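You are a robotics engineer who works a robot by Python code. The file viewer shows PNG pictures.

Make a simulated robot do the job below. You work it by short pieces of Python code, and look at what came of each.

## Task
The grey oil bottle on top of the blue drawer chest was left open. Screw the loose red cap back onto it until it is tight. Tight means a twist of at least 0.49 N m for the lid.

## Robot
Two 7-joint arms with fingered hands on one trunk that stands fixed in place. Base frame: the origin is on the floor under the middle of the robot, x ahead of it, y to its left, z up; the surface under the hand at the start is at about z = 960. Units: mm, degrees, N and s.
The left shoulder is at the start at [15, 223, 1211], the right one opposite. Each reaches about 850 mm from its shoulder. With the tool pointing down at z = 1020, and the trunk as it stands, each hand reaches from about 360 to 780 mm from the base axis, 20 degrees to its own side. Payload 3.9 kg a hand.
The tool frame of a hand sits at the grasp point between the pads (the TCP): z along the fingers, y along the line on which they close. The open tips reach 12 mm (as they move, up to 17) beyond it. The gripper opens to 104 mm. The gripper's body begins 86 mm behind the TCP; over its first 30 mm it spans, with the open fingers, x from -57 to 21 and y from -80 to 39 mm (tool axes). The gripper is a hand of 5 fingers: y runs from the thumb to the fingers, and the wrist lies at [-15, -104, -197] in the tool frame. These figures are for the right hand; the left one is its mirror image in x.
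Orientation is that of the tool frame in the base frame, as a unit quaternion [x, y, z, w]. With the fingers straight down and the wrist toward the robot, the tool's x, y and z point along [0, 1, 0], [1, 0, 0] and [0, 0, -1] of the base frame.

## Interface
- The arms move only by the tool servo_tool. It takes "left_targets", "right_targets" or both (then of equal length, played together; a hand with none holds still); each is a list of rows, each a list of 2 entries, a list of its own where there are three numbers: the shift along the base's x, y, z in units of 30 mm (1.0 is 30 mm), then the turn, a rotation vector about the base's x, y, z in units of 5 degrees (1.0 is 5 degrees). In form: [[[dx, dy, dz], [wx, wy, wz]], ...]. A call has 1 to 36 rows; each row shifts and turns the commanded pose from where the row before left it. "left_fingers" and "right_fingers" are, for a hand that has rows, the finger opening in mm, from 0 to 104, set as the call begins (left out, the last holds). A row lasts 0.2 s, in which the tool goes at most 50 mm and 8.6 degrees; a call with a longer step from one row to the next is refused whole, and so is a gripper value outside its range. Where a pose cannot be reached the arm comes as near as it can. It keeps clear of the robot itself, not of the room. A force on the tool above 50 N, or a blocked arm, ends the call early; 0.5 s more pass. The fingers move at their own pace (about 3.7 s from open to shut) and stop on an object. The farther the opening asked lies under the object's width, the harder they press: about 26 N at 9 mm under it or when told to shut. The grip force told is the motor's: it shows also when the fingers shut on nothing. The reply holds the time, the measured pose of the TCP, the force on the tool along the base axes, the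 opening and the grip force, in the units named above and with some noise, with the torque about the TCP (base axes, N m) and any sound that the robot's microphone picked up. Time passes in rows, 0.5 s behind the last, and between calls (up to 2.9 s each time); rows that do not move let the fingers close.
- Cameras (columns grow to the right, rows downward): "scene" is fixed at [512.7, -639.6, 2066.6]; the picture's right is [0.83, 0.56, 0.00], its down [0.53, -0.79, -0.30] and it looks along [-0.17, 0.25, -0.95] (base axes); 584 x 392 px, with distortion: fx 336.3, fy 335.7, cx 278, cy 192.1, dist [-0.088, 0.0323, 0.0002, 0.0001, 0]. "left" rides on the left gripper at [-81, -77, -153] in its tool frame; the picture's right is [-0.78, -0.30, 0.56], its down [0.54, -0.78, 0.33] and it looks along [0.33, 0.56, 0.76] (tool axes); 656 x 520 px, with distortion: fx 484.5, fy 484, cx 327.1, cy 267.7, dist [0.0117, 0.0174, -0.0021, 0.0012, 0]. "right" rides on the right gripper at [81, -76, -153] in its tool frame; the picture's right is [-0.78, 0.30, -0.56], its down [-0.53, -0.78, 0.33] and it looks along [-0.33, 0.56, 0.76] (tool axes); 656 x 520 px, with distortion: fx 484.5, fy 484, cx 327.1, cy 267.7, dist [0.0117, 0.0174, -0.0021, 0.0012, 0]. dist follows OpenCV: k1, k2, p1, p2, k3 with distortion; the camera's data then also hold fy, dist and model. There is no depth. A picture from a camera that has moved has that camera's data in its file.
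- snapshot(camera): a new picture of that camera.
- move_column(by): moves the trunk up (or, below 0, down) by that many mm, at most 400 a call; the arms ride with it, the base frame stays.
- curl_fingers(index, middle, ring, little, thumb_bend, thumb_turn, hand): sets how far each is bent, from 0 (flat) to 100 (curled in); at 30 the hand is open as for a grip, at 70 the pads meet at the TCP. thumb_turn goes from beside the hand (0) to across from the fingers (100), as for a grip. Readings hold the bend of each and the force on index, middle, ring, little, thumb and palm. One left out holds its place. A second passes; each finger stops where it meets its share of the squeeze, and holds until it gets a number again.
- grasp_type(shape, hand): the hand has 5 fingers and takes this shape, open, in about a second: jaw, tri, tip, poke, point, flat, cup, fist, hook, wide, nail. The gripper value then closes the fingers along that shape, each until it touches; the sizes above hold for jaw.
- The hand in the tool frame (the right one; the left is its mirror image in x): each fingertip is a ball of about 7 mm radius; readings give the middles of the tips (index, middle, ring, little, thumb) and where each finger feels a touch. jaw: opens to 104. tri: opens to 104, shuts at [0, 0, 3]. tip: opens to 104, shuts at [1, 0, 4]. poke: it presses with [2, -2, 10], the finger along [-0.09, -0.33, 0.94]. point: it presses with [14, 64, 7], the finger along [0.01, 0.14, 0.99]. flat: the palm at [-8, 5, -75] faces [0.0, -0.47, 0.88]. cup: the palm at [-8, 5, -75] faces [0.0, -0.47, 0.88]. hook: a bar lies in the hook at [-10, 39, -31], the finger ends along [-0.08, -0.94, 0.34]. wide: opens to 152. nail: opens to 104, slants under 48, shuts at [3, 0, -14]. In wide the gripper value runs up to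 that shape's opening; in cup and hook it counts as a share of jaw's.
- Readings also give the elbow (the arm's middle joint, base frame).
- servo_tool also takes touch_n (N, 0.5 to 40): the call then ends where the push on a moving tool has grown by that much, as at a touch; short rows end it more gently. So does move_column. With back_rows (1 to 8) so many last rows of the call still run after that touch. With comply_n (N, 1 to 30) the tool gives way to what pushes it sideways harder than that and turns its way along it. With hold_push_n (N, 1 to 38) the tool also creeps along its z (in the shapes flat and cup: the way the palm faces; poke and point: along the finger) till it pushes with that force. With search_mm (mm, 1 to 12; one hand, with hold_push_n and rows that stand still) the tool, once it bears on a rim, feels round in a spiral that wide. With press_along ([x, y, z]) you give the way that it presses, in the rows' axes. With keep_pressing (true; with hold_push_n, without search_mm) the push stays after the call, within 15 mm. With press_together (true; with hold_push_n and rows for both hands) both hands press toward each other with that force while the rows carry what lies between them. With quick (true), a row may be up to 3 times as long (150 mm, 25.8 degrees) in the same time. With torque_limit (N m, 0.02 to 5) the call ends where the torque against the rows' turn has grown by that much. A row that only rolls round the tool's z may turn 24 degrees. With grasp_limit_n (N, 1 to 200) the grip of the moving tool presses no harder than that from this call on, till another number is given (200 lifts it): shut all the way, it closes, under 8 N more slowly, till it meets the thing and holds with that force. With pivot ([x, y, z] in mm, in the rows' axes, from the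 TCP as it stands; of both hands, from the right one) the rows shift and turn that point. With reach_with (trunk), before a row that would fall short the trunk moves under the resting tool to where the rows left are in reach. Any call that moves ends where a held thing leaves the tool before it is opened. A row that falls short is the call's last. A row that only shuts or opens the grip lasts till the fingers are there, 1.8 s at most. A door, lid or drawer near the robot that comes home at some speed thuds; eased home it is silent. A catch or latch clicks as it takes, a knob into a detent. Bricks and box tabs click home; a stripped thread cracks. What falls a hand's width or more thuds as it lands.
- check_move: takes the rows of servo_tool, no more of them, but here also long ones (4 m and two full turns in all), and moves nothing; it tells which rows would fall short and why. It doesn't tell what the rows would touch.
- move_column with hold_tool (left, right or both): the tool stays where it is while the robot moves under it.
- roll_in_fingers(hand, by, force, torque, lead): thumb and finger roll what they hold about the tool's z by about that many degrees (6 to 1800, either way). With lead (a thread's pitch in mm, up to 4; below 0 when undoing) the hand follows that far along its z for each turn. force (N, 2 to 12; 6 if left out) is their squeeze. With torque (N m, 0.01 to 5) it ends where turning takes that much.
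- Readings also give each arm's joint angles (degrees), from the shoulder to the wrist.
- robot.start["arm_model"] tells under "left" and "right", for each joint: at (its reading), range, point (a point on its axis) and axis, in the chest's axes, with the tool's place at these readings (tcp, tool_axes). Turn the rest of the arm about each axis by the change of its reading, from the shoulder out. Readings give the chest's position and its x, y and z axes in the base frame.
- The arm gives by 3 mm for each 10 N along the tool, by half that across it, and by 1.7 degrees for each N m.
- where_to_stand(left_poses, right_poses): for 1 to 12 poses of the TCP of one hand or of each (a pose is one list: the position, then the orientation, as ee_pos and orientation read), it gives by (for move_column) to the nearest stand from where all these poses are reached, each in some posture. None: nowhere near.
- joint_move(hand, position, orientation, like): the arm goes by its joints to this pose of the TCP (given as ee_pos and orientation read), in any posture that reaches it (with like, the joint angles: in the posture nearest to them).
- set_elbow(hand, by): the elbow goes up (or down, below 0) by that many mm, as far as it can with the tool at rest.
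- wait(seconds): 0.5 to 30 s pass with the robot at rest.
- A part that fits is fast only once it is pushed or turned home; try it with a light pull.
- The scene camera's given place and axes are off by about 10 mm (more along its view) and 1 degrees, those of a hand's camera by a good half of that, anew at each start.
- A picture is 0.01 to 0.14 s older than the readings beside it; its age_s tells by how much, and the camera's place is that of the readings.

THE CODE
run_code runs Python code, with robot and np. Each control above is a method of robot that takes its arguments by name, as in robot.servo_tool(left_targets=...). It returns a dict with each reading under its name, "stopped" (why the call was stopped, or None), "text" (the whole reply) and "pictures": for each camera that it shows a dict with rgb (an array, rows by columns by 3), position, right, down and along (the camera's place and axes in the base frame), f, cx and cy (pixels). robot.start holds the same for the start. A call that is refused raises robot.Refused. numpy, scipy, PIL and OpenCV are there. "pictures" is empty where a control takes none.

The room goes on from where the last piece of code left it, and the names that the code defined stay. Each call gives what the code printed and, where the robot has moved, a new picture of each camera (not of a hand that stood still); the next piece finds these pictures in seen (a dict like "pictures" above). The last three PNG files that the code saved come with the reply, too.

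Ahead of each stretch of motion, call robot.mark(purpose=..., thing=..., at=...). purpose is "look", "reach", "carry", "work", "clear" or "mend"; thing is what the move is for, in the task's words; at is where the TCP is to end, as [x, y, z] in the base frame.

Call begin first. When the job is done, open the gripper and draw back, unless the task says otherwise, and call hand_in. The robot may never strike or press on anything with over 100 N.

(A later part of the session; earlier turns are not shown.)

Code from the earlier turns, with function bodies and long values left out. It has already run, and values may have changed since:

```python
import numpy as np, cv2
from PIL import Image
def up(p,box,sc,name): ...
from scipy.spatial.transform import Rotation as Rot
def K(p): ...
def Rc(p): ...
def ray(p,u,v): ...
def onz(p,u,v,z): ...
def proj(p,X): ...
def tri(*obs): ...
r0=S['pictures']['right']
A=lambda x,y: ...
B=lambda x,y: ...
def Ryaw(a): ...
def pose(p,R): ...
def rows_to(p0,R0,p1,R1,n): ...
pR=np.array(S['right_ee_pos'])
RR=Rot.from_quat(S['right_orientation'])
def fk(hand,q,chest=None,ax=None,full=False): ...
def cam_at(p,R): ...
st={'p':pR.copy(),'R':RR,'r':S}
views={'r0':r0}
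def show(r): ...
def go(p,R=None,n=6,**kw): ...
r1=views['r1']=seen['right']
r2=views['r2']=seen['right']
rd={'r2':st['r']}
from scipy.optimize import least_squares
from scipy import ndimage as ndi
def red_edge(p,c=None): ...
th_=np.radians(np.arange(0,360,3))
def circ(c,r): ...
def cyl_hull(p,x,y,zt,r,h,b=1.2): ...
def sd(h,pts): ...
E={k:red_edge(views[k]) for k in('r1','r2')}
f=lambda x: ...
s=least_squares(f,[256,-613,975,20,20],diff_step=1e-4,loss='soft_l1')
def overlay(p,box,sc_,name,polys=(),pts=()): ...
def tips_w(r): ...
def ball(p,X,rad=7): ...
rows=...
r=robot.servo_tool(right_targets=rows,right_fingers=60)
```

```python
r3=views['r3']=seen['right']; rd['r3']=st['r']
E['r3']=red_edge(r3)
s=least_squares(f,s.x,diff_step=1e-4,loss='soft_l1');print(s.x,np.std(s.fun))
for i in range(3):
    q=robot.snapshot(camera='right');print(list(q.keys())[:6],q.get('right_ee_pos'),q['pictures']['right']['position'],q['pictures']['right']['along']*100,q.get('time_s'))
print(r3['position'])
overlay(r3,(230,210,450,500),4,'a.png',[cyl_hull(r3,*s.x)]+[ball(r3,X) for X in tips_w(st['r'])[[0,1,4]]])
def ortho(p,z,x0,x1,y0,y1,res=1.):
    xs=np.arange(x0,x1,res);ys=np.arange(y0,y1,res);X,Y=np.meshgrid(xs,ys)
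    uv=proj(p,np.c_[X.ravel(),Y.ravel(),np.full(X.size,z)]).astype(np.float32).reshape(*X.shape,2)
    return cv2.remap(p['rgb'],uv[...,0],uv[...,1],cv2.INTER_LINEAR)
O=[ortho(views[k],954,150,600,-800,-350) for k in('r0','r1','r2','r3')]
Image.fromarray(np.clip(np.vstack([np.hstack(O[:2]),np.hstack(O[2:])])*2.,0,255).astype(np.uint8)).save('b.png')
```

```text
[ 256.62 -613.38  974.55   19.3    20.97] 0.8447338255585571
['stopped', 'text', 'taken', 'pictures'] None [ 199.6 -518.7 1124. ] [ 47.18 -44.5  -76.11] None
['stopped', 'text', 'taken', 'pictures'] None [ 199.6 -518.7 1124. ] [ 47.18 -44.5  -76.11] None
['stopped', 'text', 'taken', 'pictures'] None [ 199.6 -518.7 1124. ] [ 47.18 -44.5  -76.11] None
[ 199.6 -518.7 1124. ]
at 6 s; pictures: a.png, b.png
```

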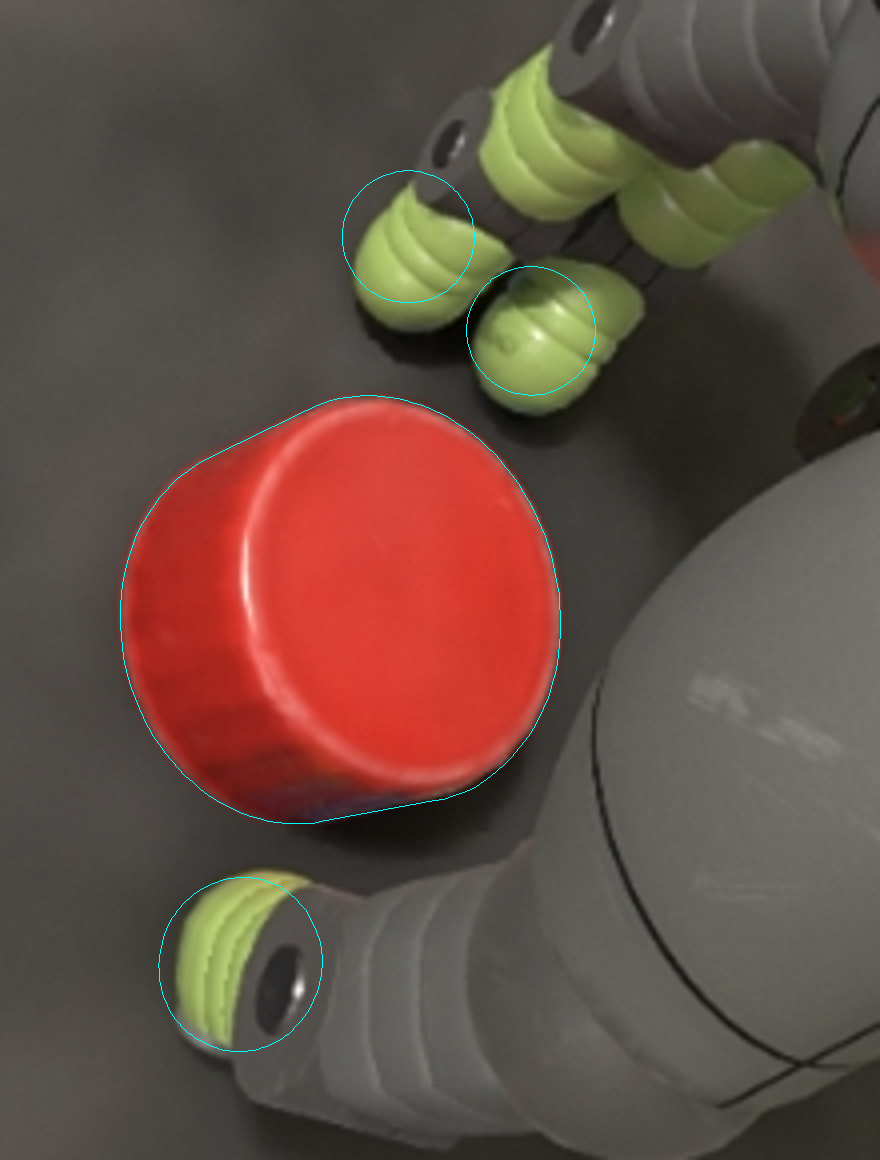

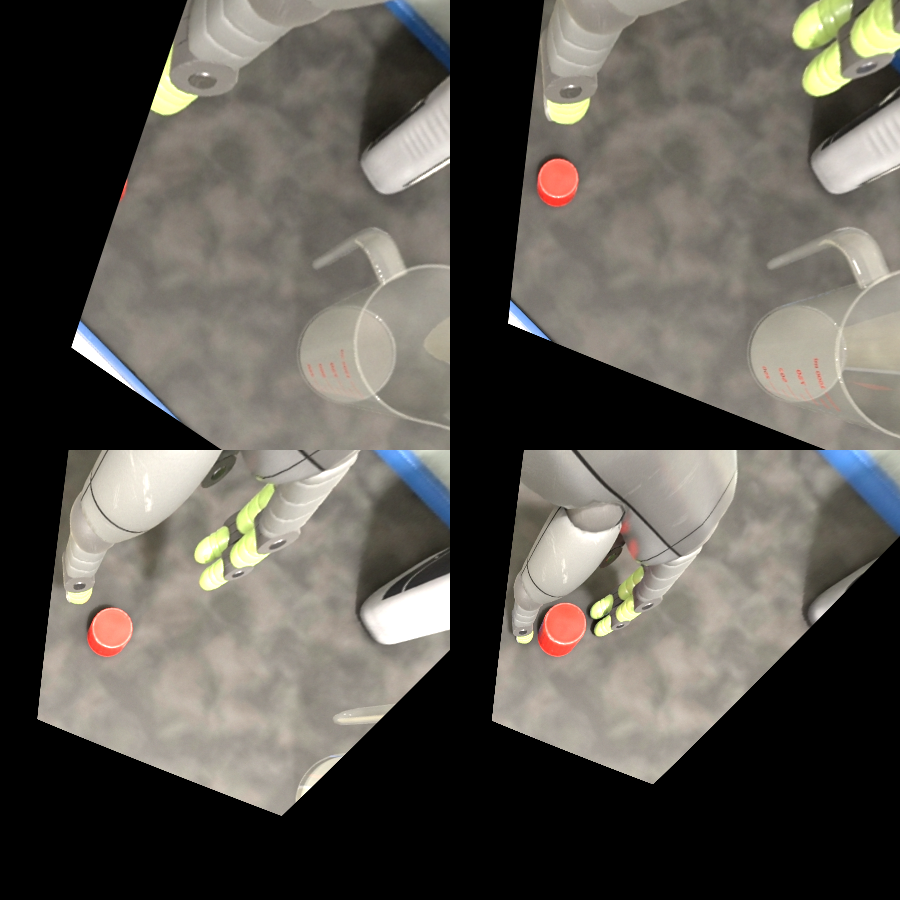

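```python
Z=[[0,0,0],[0,0,0]]
p1=st['p']+[-1.5,0,-1.2]
r=robot.servo_tool(right_targets=rows_to(st['p'],st['R'],p1,st['R'],1)+[Z]*6,right_fingers=24);st['p']=p1;show(r);print(r['text'])
```

```text
t 8.3 stopped None pos [257.1, -613.0, 972.0] yaw -12.0 tilt [-0.09 -0.07]
   ft_force [0.4, 0.4, 1.5]
   wrist_torque [0.03, -0.01, -0.01]
   width 30.0
   gripper_force 11.7
   finger forces [9.2, 5.0, 0.1, 0.0, 11.4, 0.0]
   fingertips [[9.1, 22.9, 3.9], [-9.0, 18.7, 3.3], [-25.1, -5.5, -64.1], [-35.9, -7.3, -69.1], [0.4, -25.3, 3.6]]
   joint angles [59.2, 120.8, -82.9, 107.4, 102.4, -28.9, -4.4]
   elbow [-114.2, -514.3, 1289.5]
  + left_mean force [-0.18, -0.22, 0.12]
  + right_mean force [-0.24, -0.04, 1.45]
  + right_touch [[8.1, 18.8, 5.4], [-5.7, 15.4, 3.9], None, None, [1.2, -20.3, 2.7]]
  + right joints allow a turn about the tool's z of [0.0, -170.0]
time_s: 8.3
left_ee_pos: [367.1, -1.9, 1328.8]
left_orientation: [0.706, 0.708, 0.0, 0.0]
left_ft_force: [0.3, 0.5, 0.0]
left_mean force: [-0.18, -0.22, 0.12]
left_wrist_torque: [0.0, 0.0, -0.02]
left_width: 103.6
left_gripper_force: 0.0
left_shape: jaw
left_bend: [30.0, 30.0, 30.0, 30.0, 30.0, 97.0]
left_finger forces: [0.0, 0.0, 0.1, 0.0, 0.1, 0.0]
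left_fingertips: [[-6.0, 57.4, 3.8], [10.9, 58.8, 3.5], [27.6, 60.3, -0.3], [42.8, 56.7, -18.7], [0.3, -59.4, 2.5]]
left_joint angles: [128.2, 16.1, -71.9, 95.9, 92.1, -108.0, 80.3]
left_elbow: [267.1, 293.6, 1408.6]
right_ee_pos: [257.1, -613.0, 972.0]
right_orientation: [0.777, 0.629, -0.001, 0.0]
right_ft_force: [0.4, 0.4, 1.5]
right_mean force: [-0.24, -0.04, 1.45]
right_wrist_torque: [0.03, -0.01, -0.01]
right_width: 30.0
right_gripper_force: 11.7
right_shape: tri
right_bend: [58.0, 61.0, 100.0, 100.0, 57.0, 100.0]
right_finger forces: [9.2, 5.0, 0.1, 0.0, 11.4, 0.0]
right_fingertips: [[9.1, 22.9, 3.9], [-9.0, 18.7, 3.3], [-25.1, -5.5, -64.1], [-35.9, -7.3, -69.1], [0.4, -25.3, 3.6]]
right_touch: [[8.1, 18.8, 5.4], [-5.7, 15.4, 3.9], -, -, [1.2, -20.3, 2.7]]
right_joint angles: [59.2, 120.8, -82.9, 107.4, 102.4, -28.9, -4.4]
right_elbow: [-114.2, -514.3, 1289.5]
right joints allow a turn about the tool's z of: [0.0, -170.0]
trunk travel left (down, up): [-325.0, 66.0]
chest position: [-24.4, -1.4, 1209.8]
chest axes: [[0.9999, 0.0001, -0.0169], [0.0, 1.0, 0.0021], [0.0169, -0.0021, 0.9999]]
at 8 s; pictures: scene, right
```

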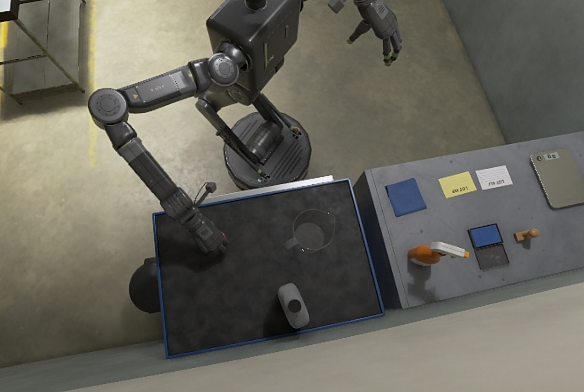

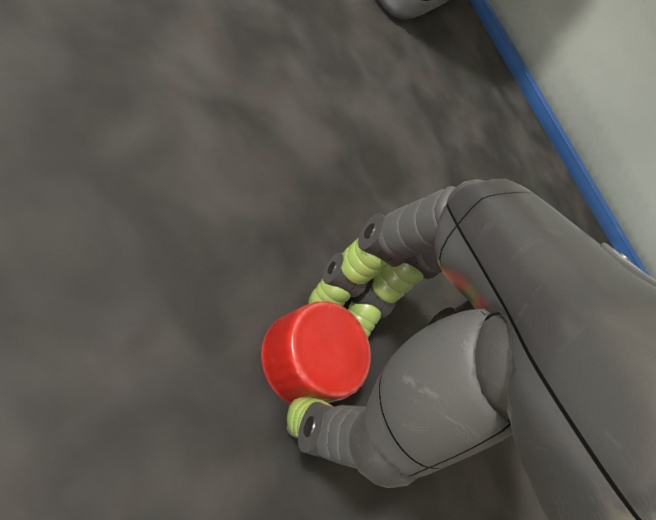

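```python
r4=views['r4']=seen['right']; rd['r4']=st['r']
robot.mark(purpose='carry',thing='red cap',at=[555,-645,1175])
r=robot.move_column(by=60);show(r);print(r['chest position'],r['trunk travel left (down, up)'])
st['p']=st['p']+[0,0,60]
if r['stopped'] is None and r['right_gripper_force']>5:
    W=[st['p'],np.array([275,-615,1105]),np.array([330,-620,1175]),np.array([440,-631,1215])]
    rows=sum([rows_to(a,st['R'],b,st['R'],3) for a,b in zip(W,W[1:])],[])
    print(robot.check_move(right_targets=rows)['text'])
    r=robot.servo_tool(right_targets=rows);st['p']=W[-1].astype(float);show(r)
```

```text
t 9.7 stopped None pos [256.8, -612.0, 1032.3] yaw -12.0 tilt [-0.11 -0.23]
   ft_force [0.8, 0.0, 0.8]
   wrist_torque [0.01, -0.01, -0.02]
   width 30.0
   gripper_force 11.4
   finger forces [8.1, 3.7, 0.1, 0.1, 11.6, 0.0]
   fingertips [[9.1, 22.9, 3.9], [-9.1, 17.9, 3.4], [-25.3, -4.6, -66.0], [-37.0, -6.0, -70.4], [0.4, -25.3, 3.6]]
   joint angles [53.1, 120.6, -80.4, 107.4, 104.2, -26.3, -4.4]
   elbow [-105.7, -516.4, 1363.7]
  + right_touch [[7.6, 17.6, 3.8], [-6.1, 14.3, 3.3], None, None, [1.7, -19.6, 3.4]]
[-30.0, -3.5, 1271.1] [-385.0, 6.0]
every row is in reach
right fingertips at the last pose, as now bent (base frame): [[464.0, -626.0, 1211.0], [456.0, -642.0, 1212.0], [430.0, -653.0, 1281.0], [427.0, -664.0, 1285.0], [416.0, -624.0, 1212.0]]
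t 12.7 stopped None pos [442.0, -628.4, 1215.1] yaw -12.0 tilt [-0.18 -0.14]
   ft_force [0.2, -0.2, -0.4]
   wrist_torque [-0.01, -0.02, -0.02]
   width 29.7
   gripper_force 10.8
   finger forces [7.3, 2.9, 0.1, 0.1, 9.7, 0.1]
   fingertips [[9.1, 22.9, 3.9], [-9.0, 19.4, 2.3], [-25.3, -4.6, -66.0], [-37.0, -6.0, -70.4], [0.4, -25.3, 3.6]]
   joint angles [60.7, 75.0, -20.2, 72.8, 68.2, -89.1, -2.1]
   elbow [101.2, -536.3, 1243.3]
  + right_touch [[8.8, 18.3, 4.1], [-5.9, 14.6, 2.7], None, None, [1.6, -19.4, 3.1]]
  + right joints allow a turn about the tool's z of [70.0, -50.0]
at 13 s; pictures: scene, right, left
```

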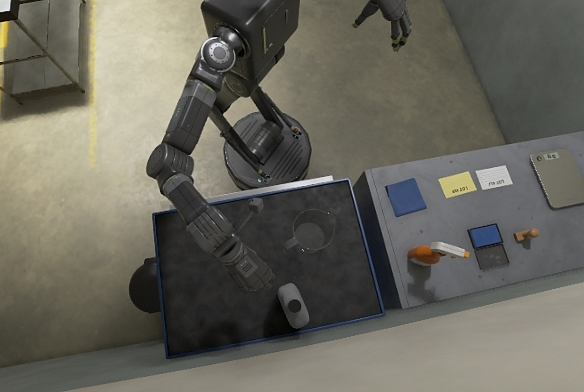

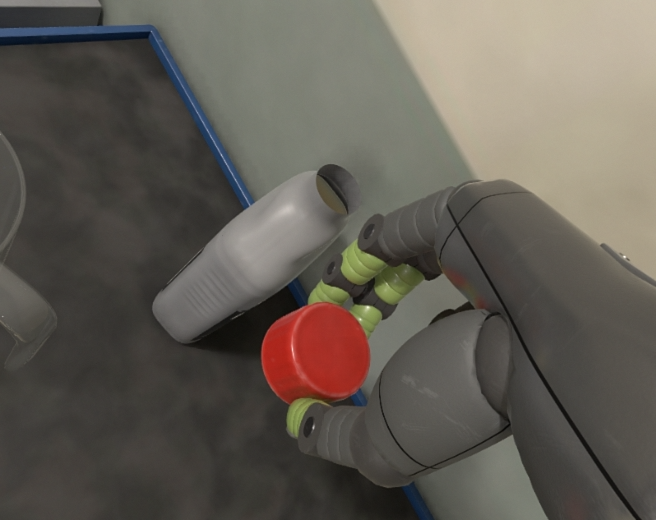

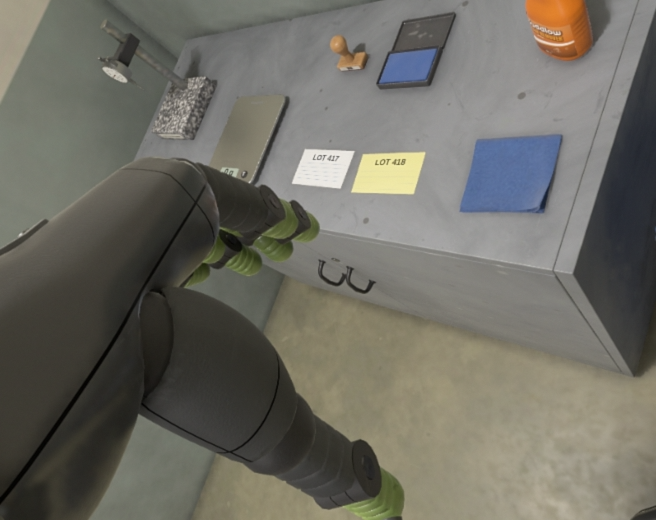

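```python
def avg(cam='right',n=5):
    ps=[robot.snapshot(camera=cam)['pictures'][cam] for _ in range(n)];p=dict(ps[-1]);p['rgb']=np.mean([q['rgb'] for q in ps],0).round().astype(np.uint8);return p
r5=views['r5']=avg(); rd['r5']=st['r']
up(r5,(300,150,380,230),12,'a.png')
print(tri((r1,370+578/14-.5,80+427/14-.5),(r5,338,189.5)))
```

```text
(array([ 566.62, -652.74, 1160.44]), [0.7, 0.7])
at 13 s; pictures: a.png
```

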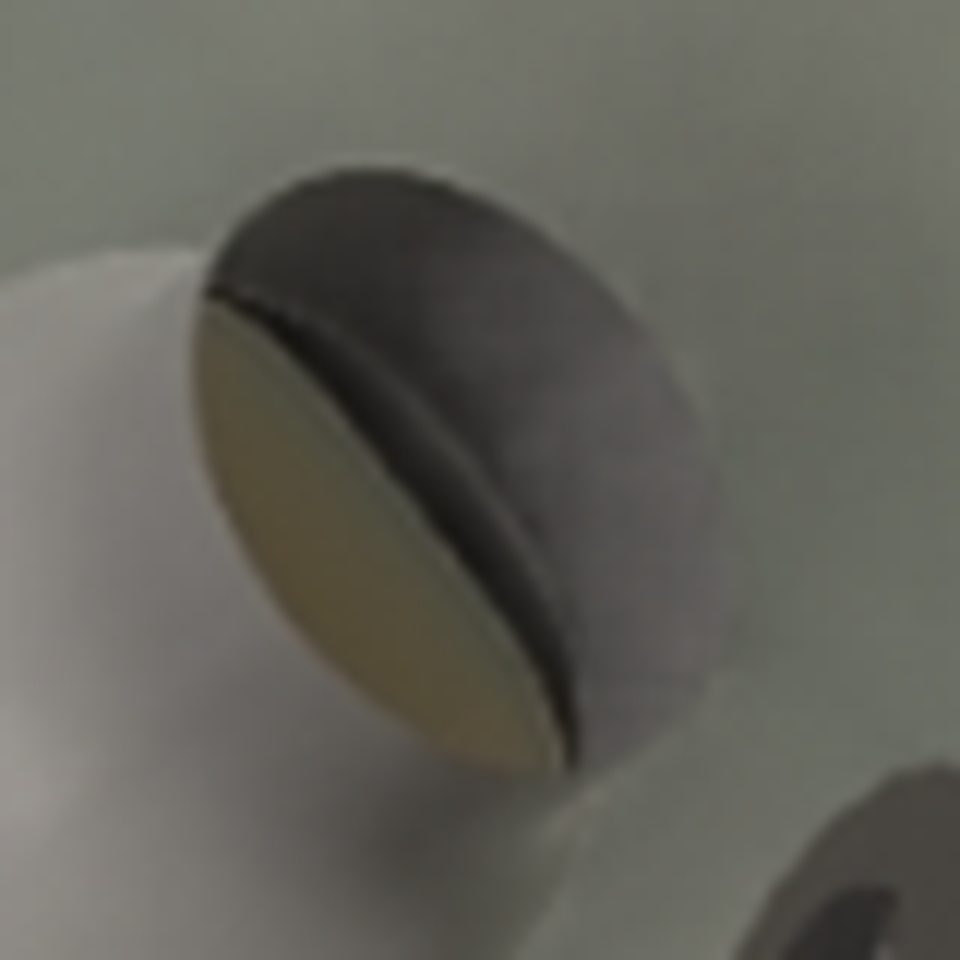

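```python
N={'r1':np.array([(383,300),(400,240),(470,194),(540,205),(620,258),(700,350),(755,455),(772,550),(750,635),(620,642),(540,590),(460,505),(405,400)])/14-.5+[370,80],
   'r5':np.array([(193,360),(208,285),(260,205),(360,168),(450,186),(560,252),(650,350),(720,480),(732,580),(705,690),(640,755),(570,775),(480,762),(380,712),(280,610),(215,480)])/12-.5+[300,150]}
def circ_hull(p,x): return cv2.convexHull(proj(p,circ(x[:3],x[3])).astype(np.float32))
g=lambda x:np.concatenate([sd(circ_hull(views[k],x),N[k]) for k in N])
sn=least_squares(g,[566,-652,1160,17],diff_step=1e-4);print(sn.x,np.std(sn.fun))
def fit_cap(p,r,rad=19.35,h=21.1,x0=None):
    e=red_edge(p);x0=np.array(r['right_ee_pos'])+[0,0,2] if x0 is None else x0
    s=least_squares(lambda x:sd(cyl_hull(p,*x,rad,h),e),x0,diff_step=1e-4,loss='cauchy',f_scale=.4)
    return s.x,Rot.from_quat(r['right_orientation']).inv().apply(s.x-r['right_ee_pos']),np.median(abs(s.fun))
for k in ('r3','r4','r5'): print(k,fit_cap(views[k],rd[k]))
c5=fit_cap(r5,rd['r5'])
overlay(r5,(240,150,400,420),4,'a.png',[cyl_hull(r5,*c5[0],19.35,21.1),circ_hull(r5,sn.x)])
print(robot.check_move(right_targets=rows_to(st['p'],st['R'],[563,-654,1195],st['R'],4))['text'])
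```

```text
[ 568.23 -654.14 1159.45   16.92] 0.49499500390939366
r3 (array([ 257.22, -614.08,  973.33]), array([-1.73, -0.53, -0.73]), np.float64(0.2536042929543496))
r4 (array([ 260.17, -612.44,  974.59]), array([ 1.18,  2.89, -2.59]), np.float64(0.22990348372460023))
r5 (array([ 445.36, -628.72, 1215.32]), array([ 0.38,  3.35, -0.23]), np.float64(0.2626638159885163))
every row is in reach
right fingertips at the last pose, as now bent (base frame): [[587.0, -649.0, 1191.0], [580.0, -666.0, 1192.0], [553.0, -676.0, 1261.0], [549.0, -688.0, 1265.0], [538.0, -648.0, 1192.0]]
at 13 s; pictures: scene, a.png
```

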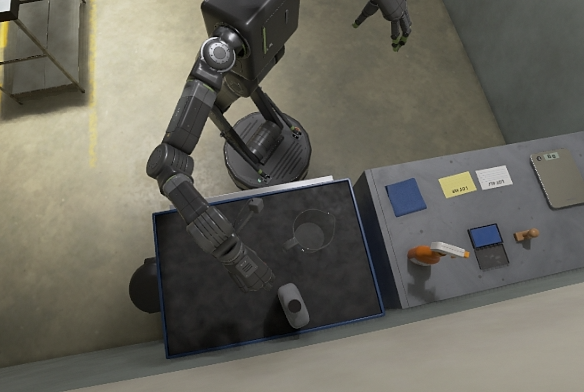

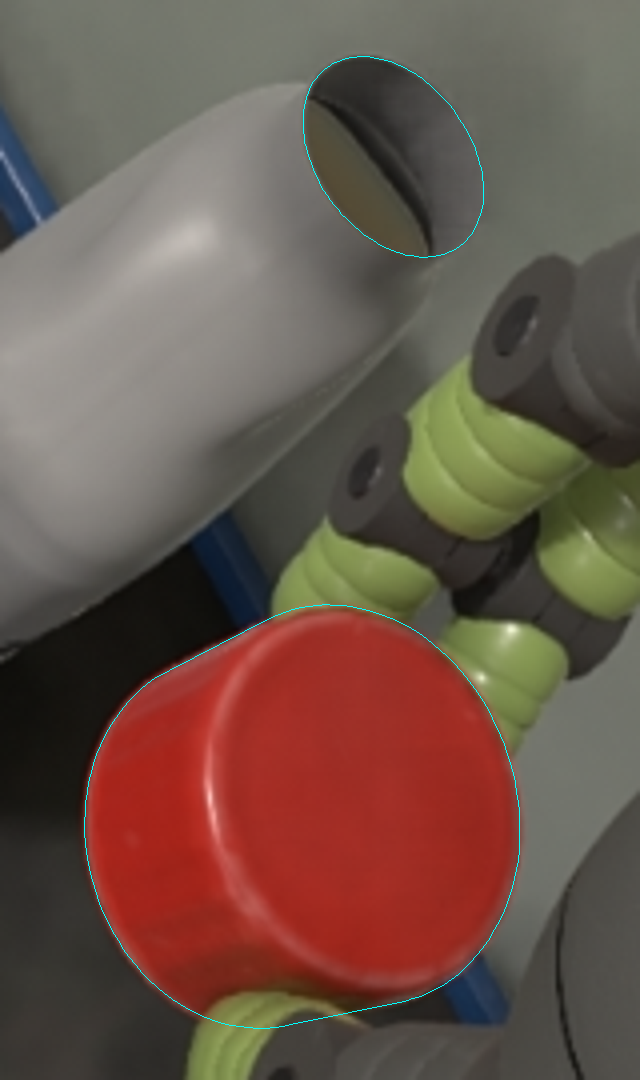

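```python
r=go([563,-655.5,1200],None,5)
```

```text
t 14.4 stopped None pos [565.8, -656.2, 1200.2] yaw -12.0 tilt [-0.25 -0.06]
   ft_force [0.4, 0.9, -0.1]
   wrist_torque [-0.02, -0.02, 0.0]
   width 27.8
   gripper_force 10.3
   finger forces [7.3, 3.8, 0.1, 0.1, 9.8, 0.1]
   fingertips [[9.2, 23.0, 6.2], [-9.4, 18.9, 4.2], [-25.3, -4.6, -66.0], [-37.0, -6.0, -70.4], [0.4, -25.3, 3.6]]
   joint angles [96.8, 46.9, -32.3, 17.0, 45.2, -76.2, -26.0]
   elbow [241.0, -454.2, 1315.6]
  + right_touch [[7.7, 18.2, 4.5], [-5.9, 14.1, 3.9], None, None, [2.4, -20.1, 2.7]]
  + right joints allow a turn about the tool's z of [70.0, 0.0]
at 14 s; pictures: scene, right
```

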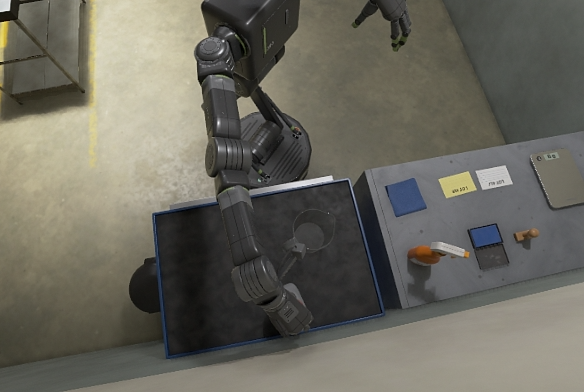

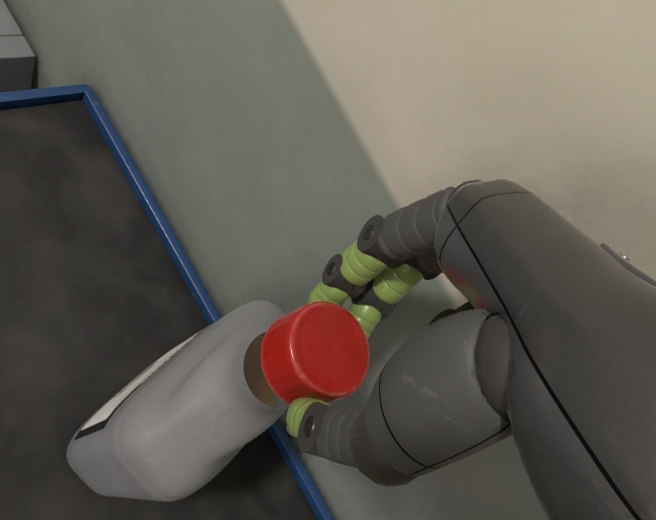

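```python
r6=views['r6']=avg(); rd['r6']=st['r']
overlay(r6,(225,310,325,420),9,'a.png',[circ_hull(r6,sn.x)])
print(fit_cap(r6,rd['r6']))
print('corner',tri((r0,*B(580,43)),(r1,240,11),(r5,151,29),(r6,86,90)))
```

```text
(array([ 567.59, -653.32, 1200.9 ]), array([ 3.19,  1.15, -0.72]), np.float64(0.18363634132243806))
corner (array([ 818.89, -518.98,  957.26]), [1.5, 0.5, 0.9, 0.8])
at 14 s; pictures: a.png
```

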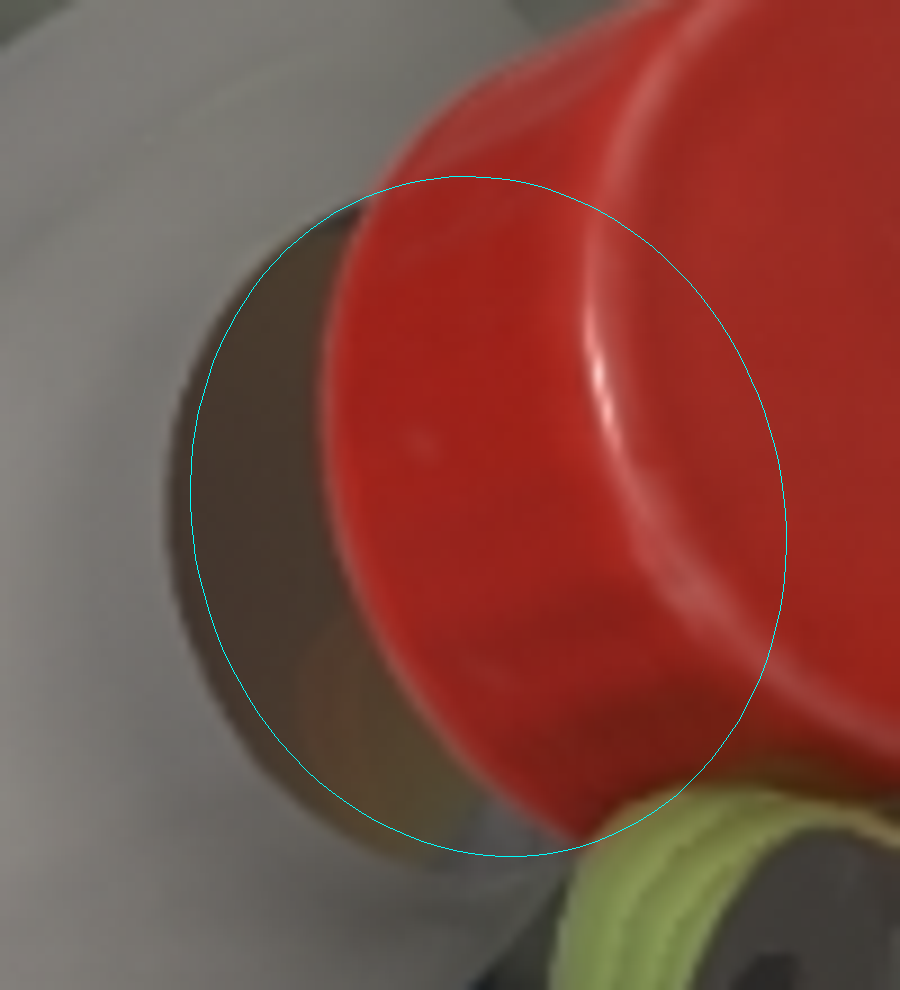

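```python
N['r6']=np.array([(350,204),(300,231),(245,285),(195,370),(170,460),(167,540),(185,640),(230,735),(290,805),(360,852),(420,870)])/9-.5+[225,310]
Rt_c=RR.as_matrix().T@Rc(r0);t_c=RR.as_matrix().T@(r0['position']-pR)
print(t_c)
def tcp_of(p):
    M=Rc(p)@Rt_c.T;return p['position']-M@t_c,M
for k in rd: print(k,tcp_of(views[k])[0],rd[k]['right_ee_pos'],tcp_of(rd[k]['pictures']['right'])[0] if rd[k]['pictures'] else None)
def corr(p,w):
    W=Rc(p)@Rot.from_rotvec(np.radians(w)).as_matrix();c=dict(p);c.update(right=W[:,0],down=W[:,1],along=W[:,2]);return c
CN={'r0':B(580,43),'r1':(240,11),'r5':(151,29),'r6':(86,90)}
ims=[]
for k,(u,v) in CN.items():
    u0,v0=int(u)-15,int(v)-11;im=Image.fromarray(views[k]['rgb']).crop((u0,v0,u0+30,v0+30)).resize((450,450),Image.BICUBIC);ims.append(np.array(im));print(k,u0,v0)
Image.fromarray(np.vstack([np.hstack(ims[:2]),np.hstack(ims[2:])])).save('b.png')
def ba(x):
    w=x[:3];V={k:corr(views[k],w) for k in views}
    res=[w/.6*.5]
    res+=[sd(cyl_hull(V[k],*x[3:8]),E[k])*.3 for k in E]
    res+=[sd(circ_hull(V[k],x[8:12]),N[k])*.7 for k in N]
    res+=[(proj(V[k],x[12:15])[0]-CN[k])*.7 for k in CN]
    return np.concatenate(res)
x0=np.r_[.01,.01,.01,s.x,sn.x,819,-519,957]
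def numjac(fn,x,h=.02): 
    f0=fn(x);return np.array([(fn(x+h*e)-f0)/h for e in np.eye(len(x))]).T
sb=least_squares(ba,x0,jac=lambda x:numjac(ba,x));print(sb.x,np.std(sb.fun))
sn=least_squares(g,sn.x,jac=lambda x:numjac(g,x));print(sn.x,np.std(sn.fun))
w=sb.x[:3]
# cap in tool, anchored on the table height in r4
e=red_edge(r4);V4=corr(r4,w);h4=lambda x:sd(cyl_hull(V4,x[0],x[1],*sb.x[5:8]),e)
c4=least_squares(h4,[260,-612],jac=lambda x:numjac(h4,x),loss='cauchy',f_scale=.4).x
p4,M4=tcp_of(r4);ct=M4.T@(np.r_[c4,sb.x[5]]-p4);print('cap top in tool',ct)
p6,M6=tcp_of(r6);print('cap now',p6+M6@ct,'neck',sb.x[8:12])
overlay(r6,(225,280,395,440),6,'a.png',[circ_hull(corr(r6,w),sb.x[8:12]),cyl_hull(corr(r6,w),*(p6+M6@ct),*sb.x[6:8]),circ_hull(corr(r6,w),np.r_[p6+M6@ct-[0,0,.4],sb.x[6]-.6])])
```

```text
[  80.53  -77.6  -151.67]
r2 [ 257.86 -609.88 1059.5 ] [256.4, -610.3, 1060.0] None
r3 [ 258.36 -613.9   972.36] [258.1, -612.5, 972.6] None
r4 [ 258.06 -612.8   973.02] [257.1, -613.0, 972.0] None
r5 [ 443.28 -628.83 1214.36] [442.0, -628.4, 1215.1] None
r6 [ 565.41 -653.55 1200.32] [565.8, -656.2, 1200.2] None
r0 274 130
r1 225 0
r5 136 18
r6 71 79
[   0.19    0.07    0.04  258.13 -614.27  973.38   19.28   22.13  566.83 -652.2  1162.57   16.97  818.91 -518.67  959.83] 0.2582548101867233
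[ 566.49 -652.72 1161.13   17.  ] 0.641180123973442
cap top in tool [ 0.06  3.61 -0.36]
cap now [ 568.95 -654.24 1200.66] neck [ 566.83 -652.2  1162.57   16.97]
at 14 s; pictures: b.png, a.png
```

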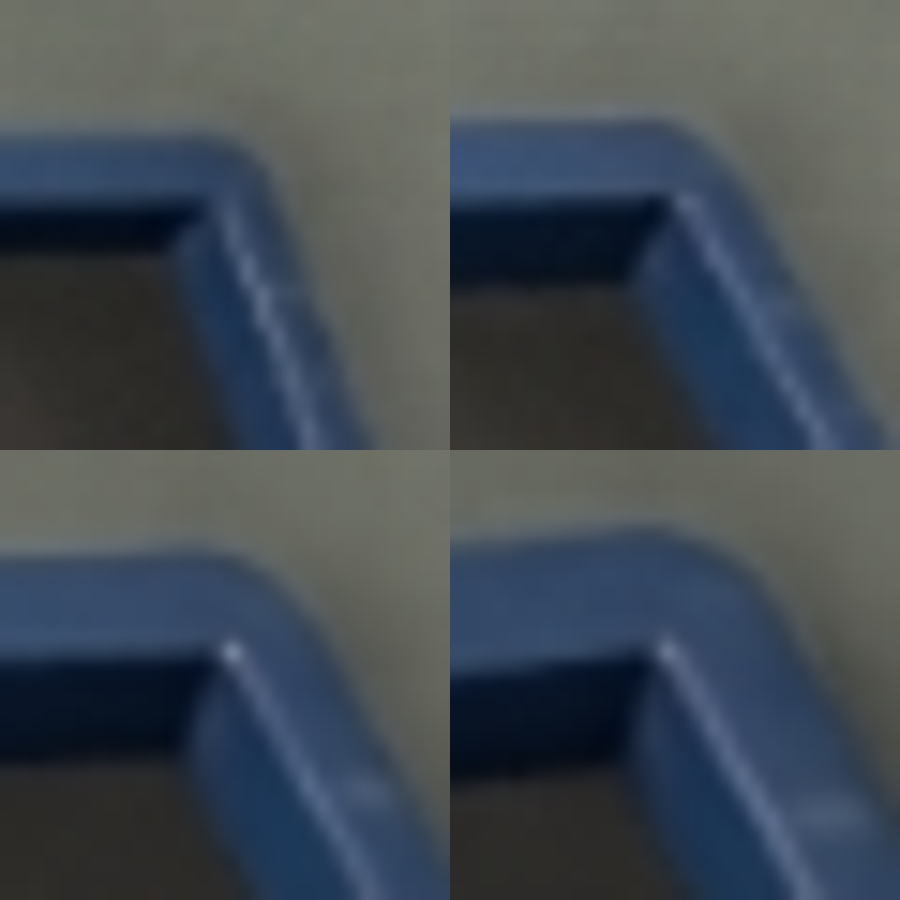

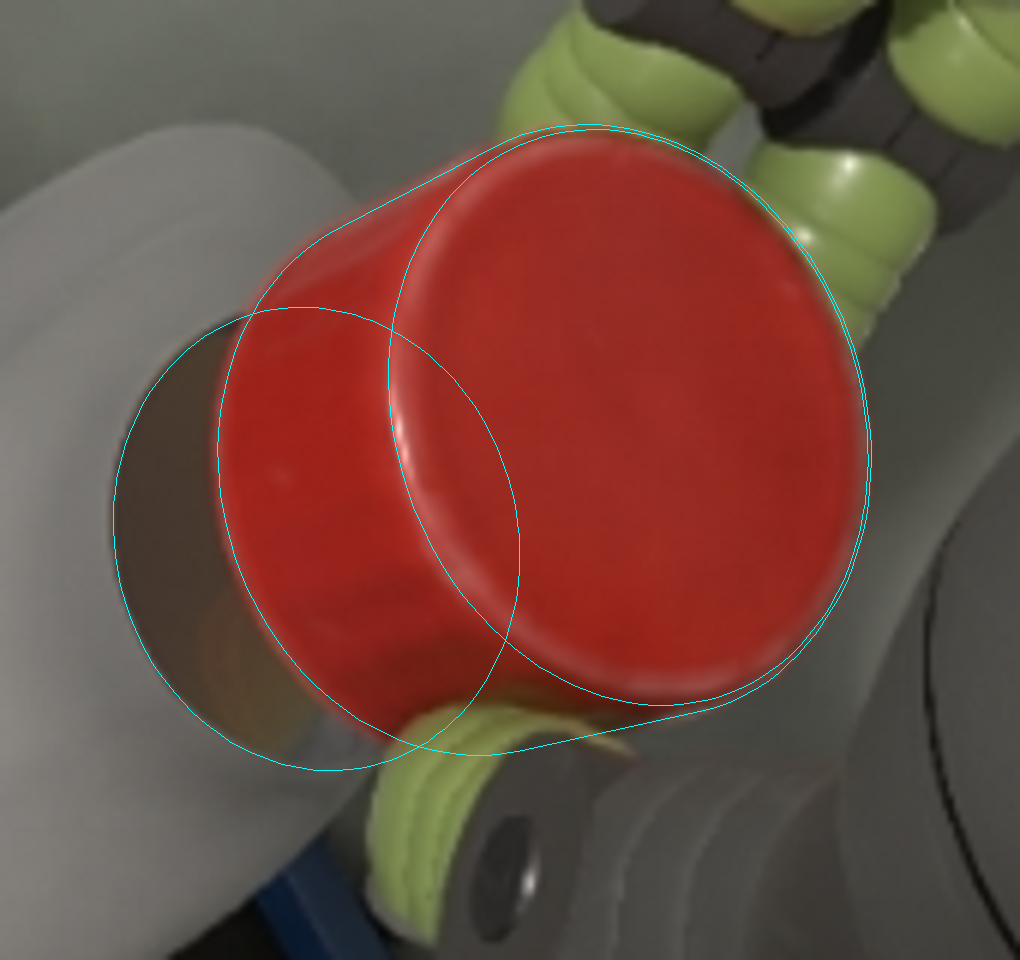

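```python
def R_(d,w=(0,0,0)): return [[float(x)/30 for x in d],[float(x)/5 for x in w]]
rows=[R_([-1.9/3,1.4/3,-4])]*3+[R_([0,0,-1.5])]*16
r=robot.servo_tool(right_targets=rows,touch_n=3);show(r)
```

```text
t 17.1 stopped stopped in row 11 (right hand): the force on the tool changed by as much as was asked; the commanded pose now lies on the row's line, as far along as the tool got pos [562.8, -654.5, 1180.4] yaw -12.0 tilt [-0.09 -0.07]
   ft_force [0.1, 0.8, 0.2]
   wrist_torque [-0.01, -0.06, -0.02]
   width 30.2
   gripper_force 15.6
   finger forces [10.0, 5.2, 0.1, 0.0, 13.5, 0.0]
   fingertips [[9.1, 23.4, 4.4], [-7.9, 17.5, 2.8], [-25.3, -4.6, -66.0], [-37.0, -6.0, -70.4], [0.5, -25.2, 2.5]]
   joint angles [88.6, 50.0, -29.9, 26.4, 47.8, -77.2, -22.6]
   elbow [229.3, -467.2, 1283.7]
  + right_touch [[8.2, 18.7, 4.0], [-5.9, 14.0, 2.5], None, None, [2.3, -20.9, 2.8]]
  + right joints allow a turn about the tool's z of [70.0, 0.0]
  + stopped in row 11 (right hand) the force on the tool changed by as much as was asked; the commanded pose now lies on the row's line, as far along as the tool got
at 17 s; pictures: scene, right
```

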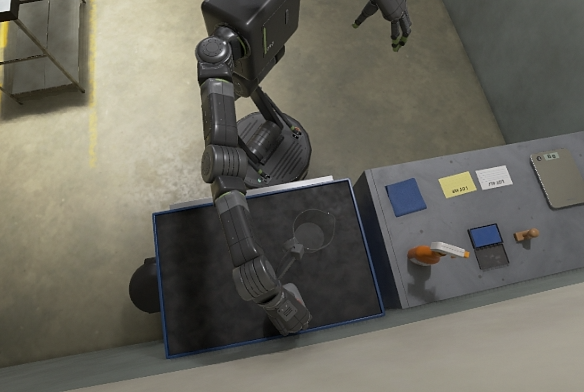

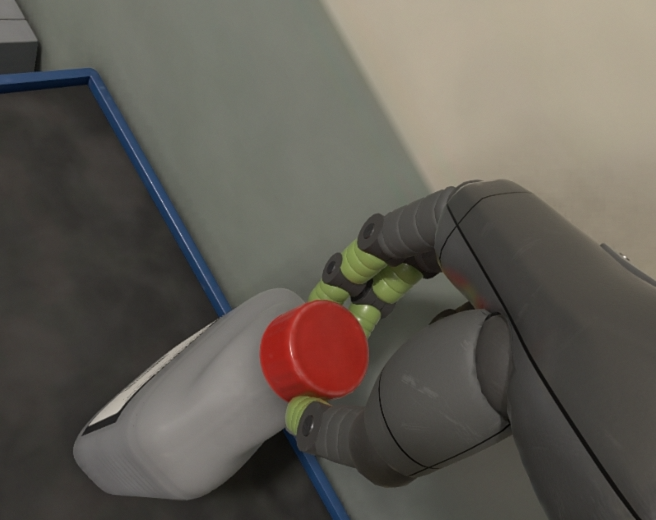

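```python
r7=views['r7']=avg(); rd['r7']=st['r'];print(st['r']['text'])
p7,M7=tcp_of(r7);print(p7,'cap now',p7+M7@ct,'neck',sb.x[8:12])
V7=corr(r7,w)
overlay(r7,(225,280,395,440),6,'a.png',[circ_hull(V7,sb.x[8:12]),cyl_hull(V7,*(p7+M7@ct),*sb.x[6:8]),circ_hull(V7,np.r_[p7+M7@ct-[0,0,.4],sb.x[6]-.6])])
up(r7,(225,280,395,440),6,'b.png')
```

```text
time_s: 17.1
left_ee_pos: [371.0, -3.3, 1386.7]
left_orientation: [0.707, 0.707, 0.0, -0.002]
left_ft_force: [0.1, -0.3, -0.8]
left_wrist_torque: [-0.01, -0.04, 0.0]
left_width: 103.6
left_gripper_force: 0.0
left_shape: jaw
left_bend: [30.0, 30.0, 30.0, 30.0, 30.0, 97.0]
left_finger forces: [0.0, 0.0, 0.1, 0.1, 0.0, 0.0]
left_fingertips: [[-6.0, 57.4, 3.8], [10.9, 58.8, 3.5], [27.6, 60.3, -0.3], [42.8, 56.7, -18.7], [0.3, -59.4, 2.5]]
left_joint angles: [120.1, 13.4, -63.5, 95.5, 85.2, -115.3, 79.6]
left_elbow: [285.7, 281.4, 1443.7]
right_ee_pos: [562.8, -654.5, 1180.4]
right_orientation: [0.777, 0.629, -0.001, 0.0]
right_ft_force: [0.1, 0.8, 0.2]
right_wrist_torque: [-0.01, -0.06, -0.02]
right_width: 30.2
right_gripper_force: 15.6
right_shape: tri
right_bend: [58.0, 62.0, 100.0, 100.0, 57.0, 100.0]
right_finger forces: [10.0, 5.2, 0.1, 0.0, 13.5, 0.0]
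right_fingertips: [[9.1, 23.4, 4.4], [-7.9, 17.5, 2.8], [-25.3, -4.6, -66.0], [-37.0, -6.0, -70.4], [0.5, -25.2, 2.5]]
right_touch: [[8.2, 18.7, 4.0], [-5.9, 14.0, 2.5], -, -, [2.3, -20.9, 2.8]]
right_joint angles: [88.6, 50.0, -29.9, 26.4, 47.8, -77.2, -22.6]
right_elbow: [229.3, -467.2, 1283.7]
right joints allow a turn about the tool's z of: [70.0, 0.0]
trunk travel left (down, up): [-385.0, 6.0]
chest position: [-29.0, -2.9, 1270.3]
chest axes: [[1.0, 0.0, -0.0021], [0.0, 1.0, 0.0022], [0.0021, -0.0022, 1.0]]
stopped in row 11 (right hand): the force on the tool changed by as much as was asked; the commanded pose now lies on the row's line, as far along as the tool got
[ 564.13 -655.01 1178.89] cap now [ 567.68 -655.71 1179.24] neck [ 566.83 -652.2  1162.57   16.97]
at 17 s; pictures: a.png, b.png
```

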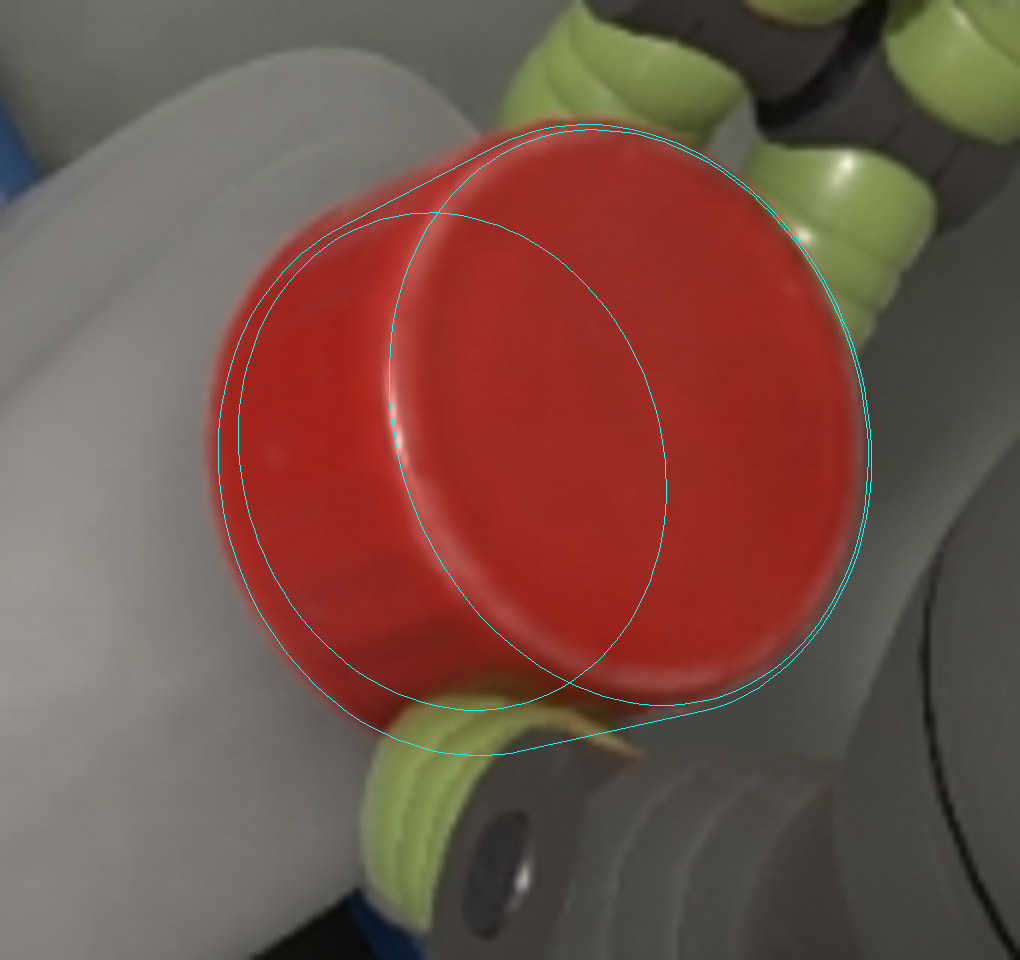

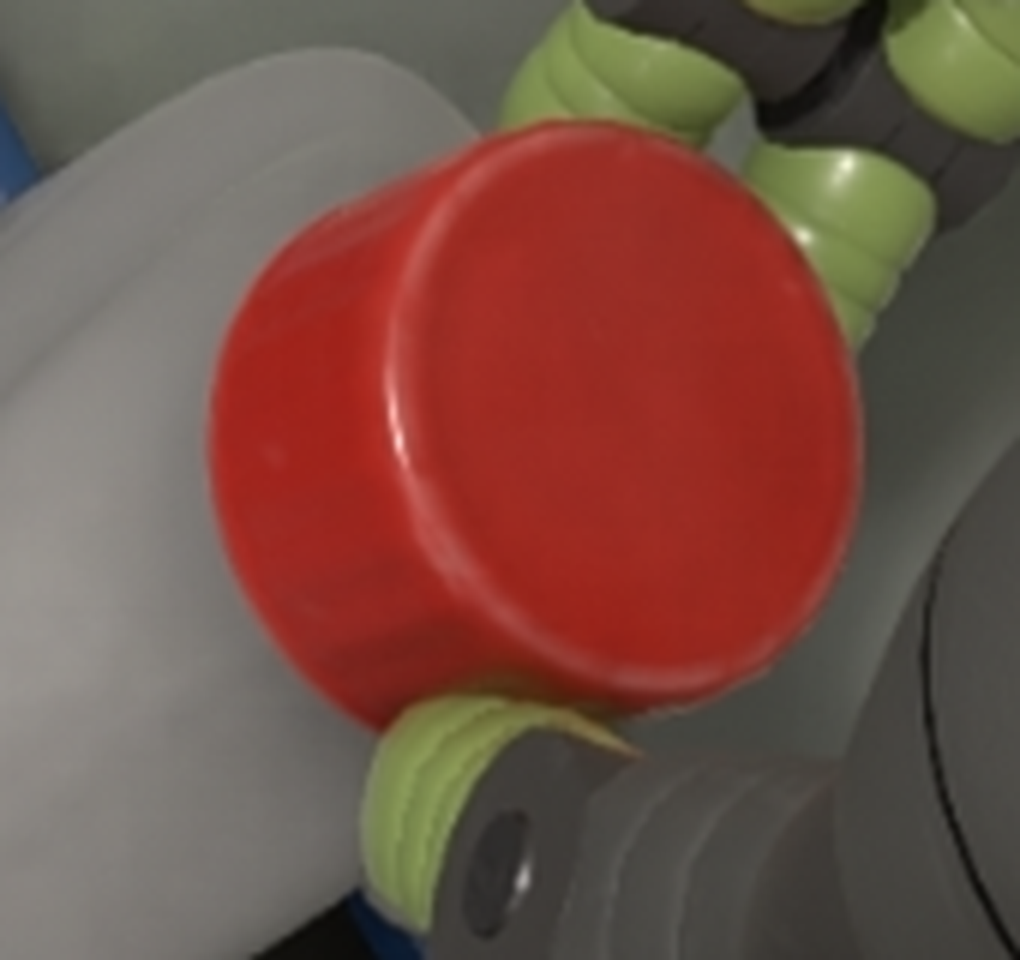

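```python
robot.mark(purpose='work',thing='red cap',at=[563,-654,1175])
r=robot.servo_tool(right_targets=[Z]*6,hold_push_n=7);show(r)
nk=sb.x[8:12]
overlay(r1,(360,80,440,160),12,'a.png',[circ_hull(corr(r1,w),nk-[0,0,dz,0]) for dz in (0,10,20)])
```

```text
t 18.5 stopped None pos [562.5, -653.8, 1177.8] yaw -12.0 tilt [ 0.14 -0.18]
   ft_force [1.7, 0.1, 6.2]
   wrist_torque [0.03, -0.02, 0.0]
   width 29.9
   gripper_force 17.5
   finger forces [12.7, 7.7, 0.0, 0.1, 16.2, 0.0]
   fingertips [[9.1, 23.4, 4.4], [-9.3, 17.9, 2.9], [-25.3, -4.6, -66.0], [-37.0, -6.0, -70.4], [-0.6, -23.4, 3.1]]
   joint angles [88.0, 50.1, -29.6, 26.9, 48.0, -76.9, -22.5]
   elbow [227.7, -470.7, 1284.0]
  + left_mean force [0.31, 0.04, 0.12]
  + right_mean force [1.36, 0.37, 5.8]
  + right_touch [[8.6, 19.7, 3.8], [-6.3, 14.6, 4.5], None, None, [1.5, -20.1, 2.9]]
  + right joints allow a turn about the tool's z of [70.0, 0.0]
at 19 s; pictures: scene, a.png
```

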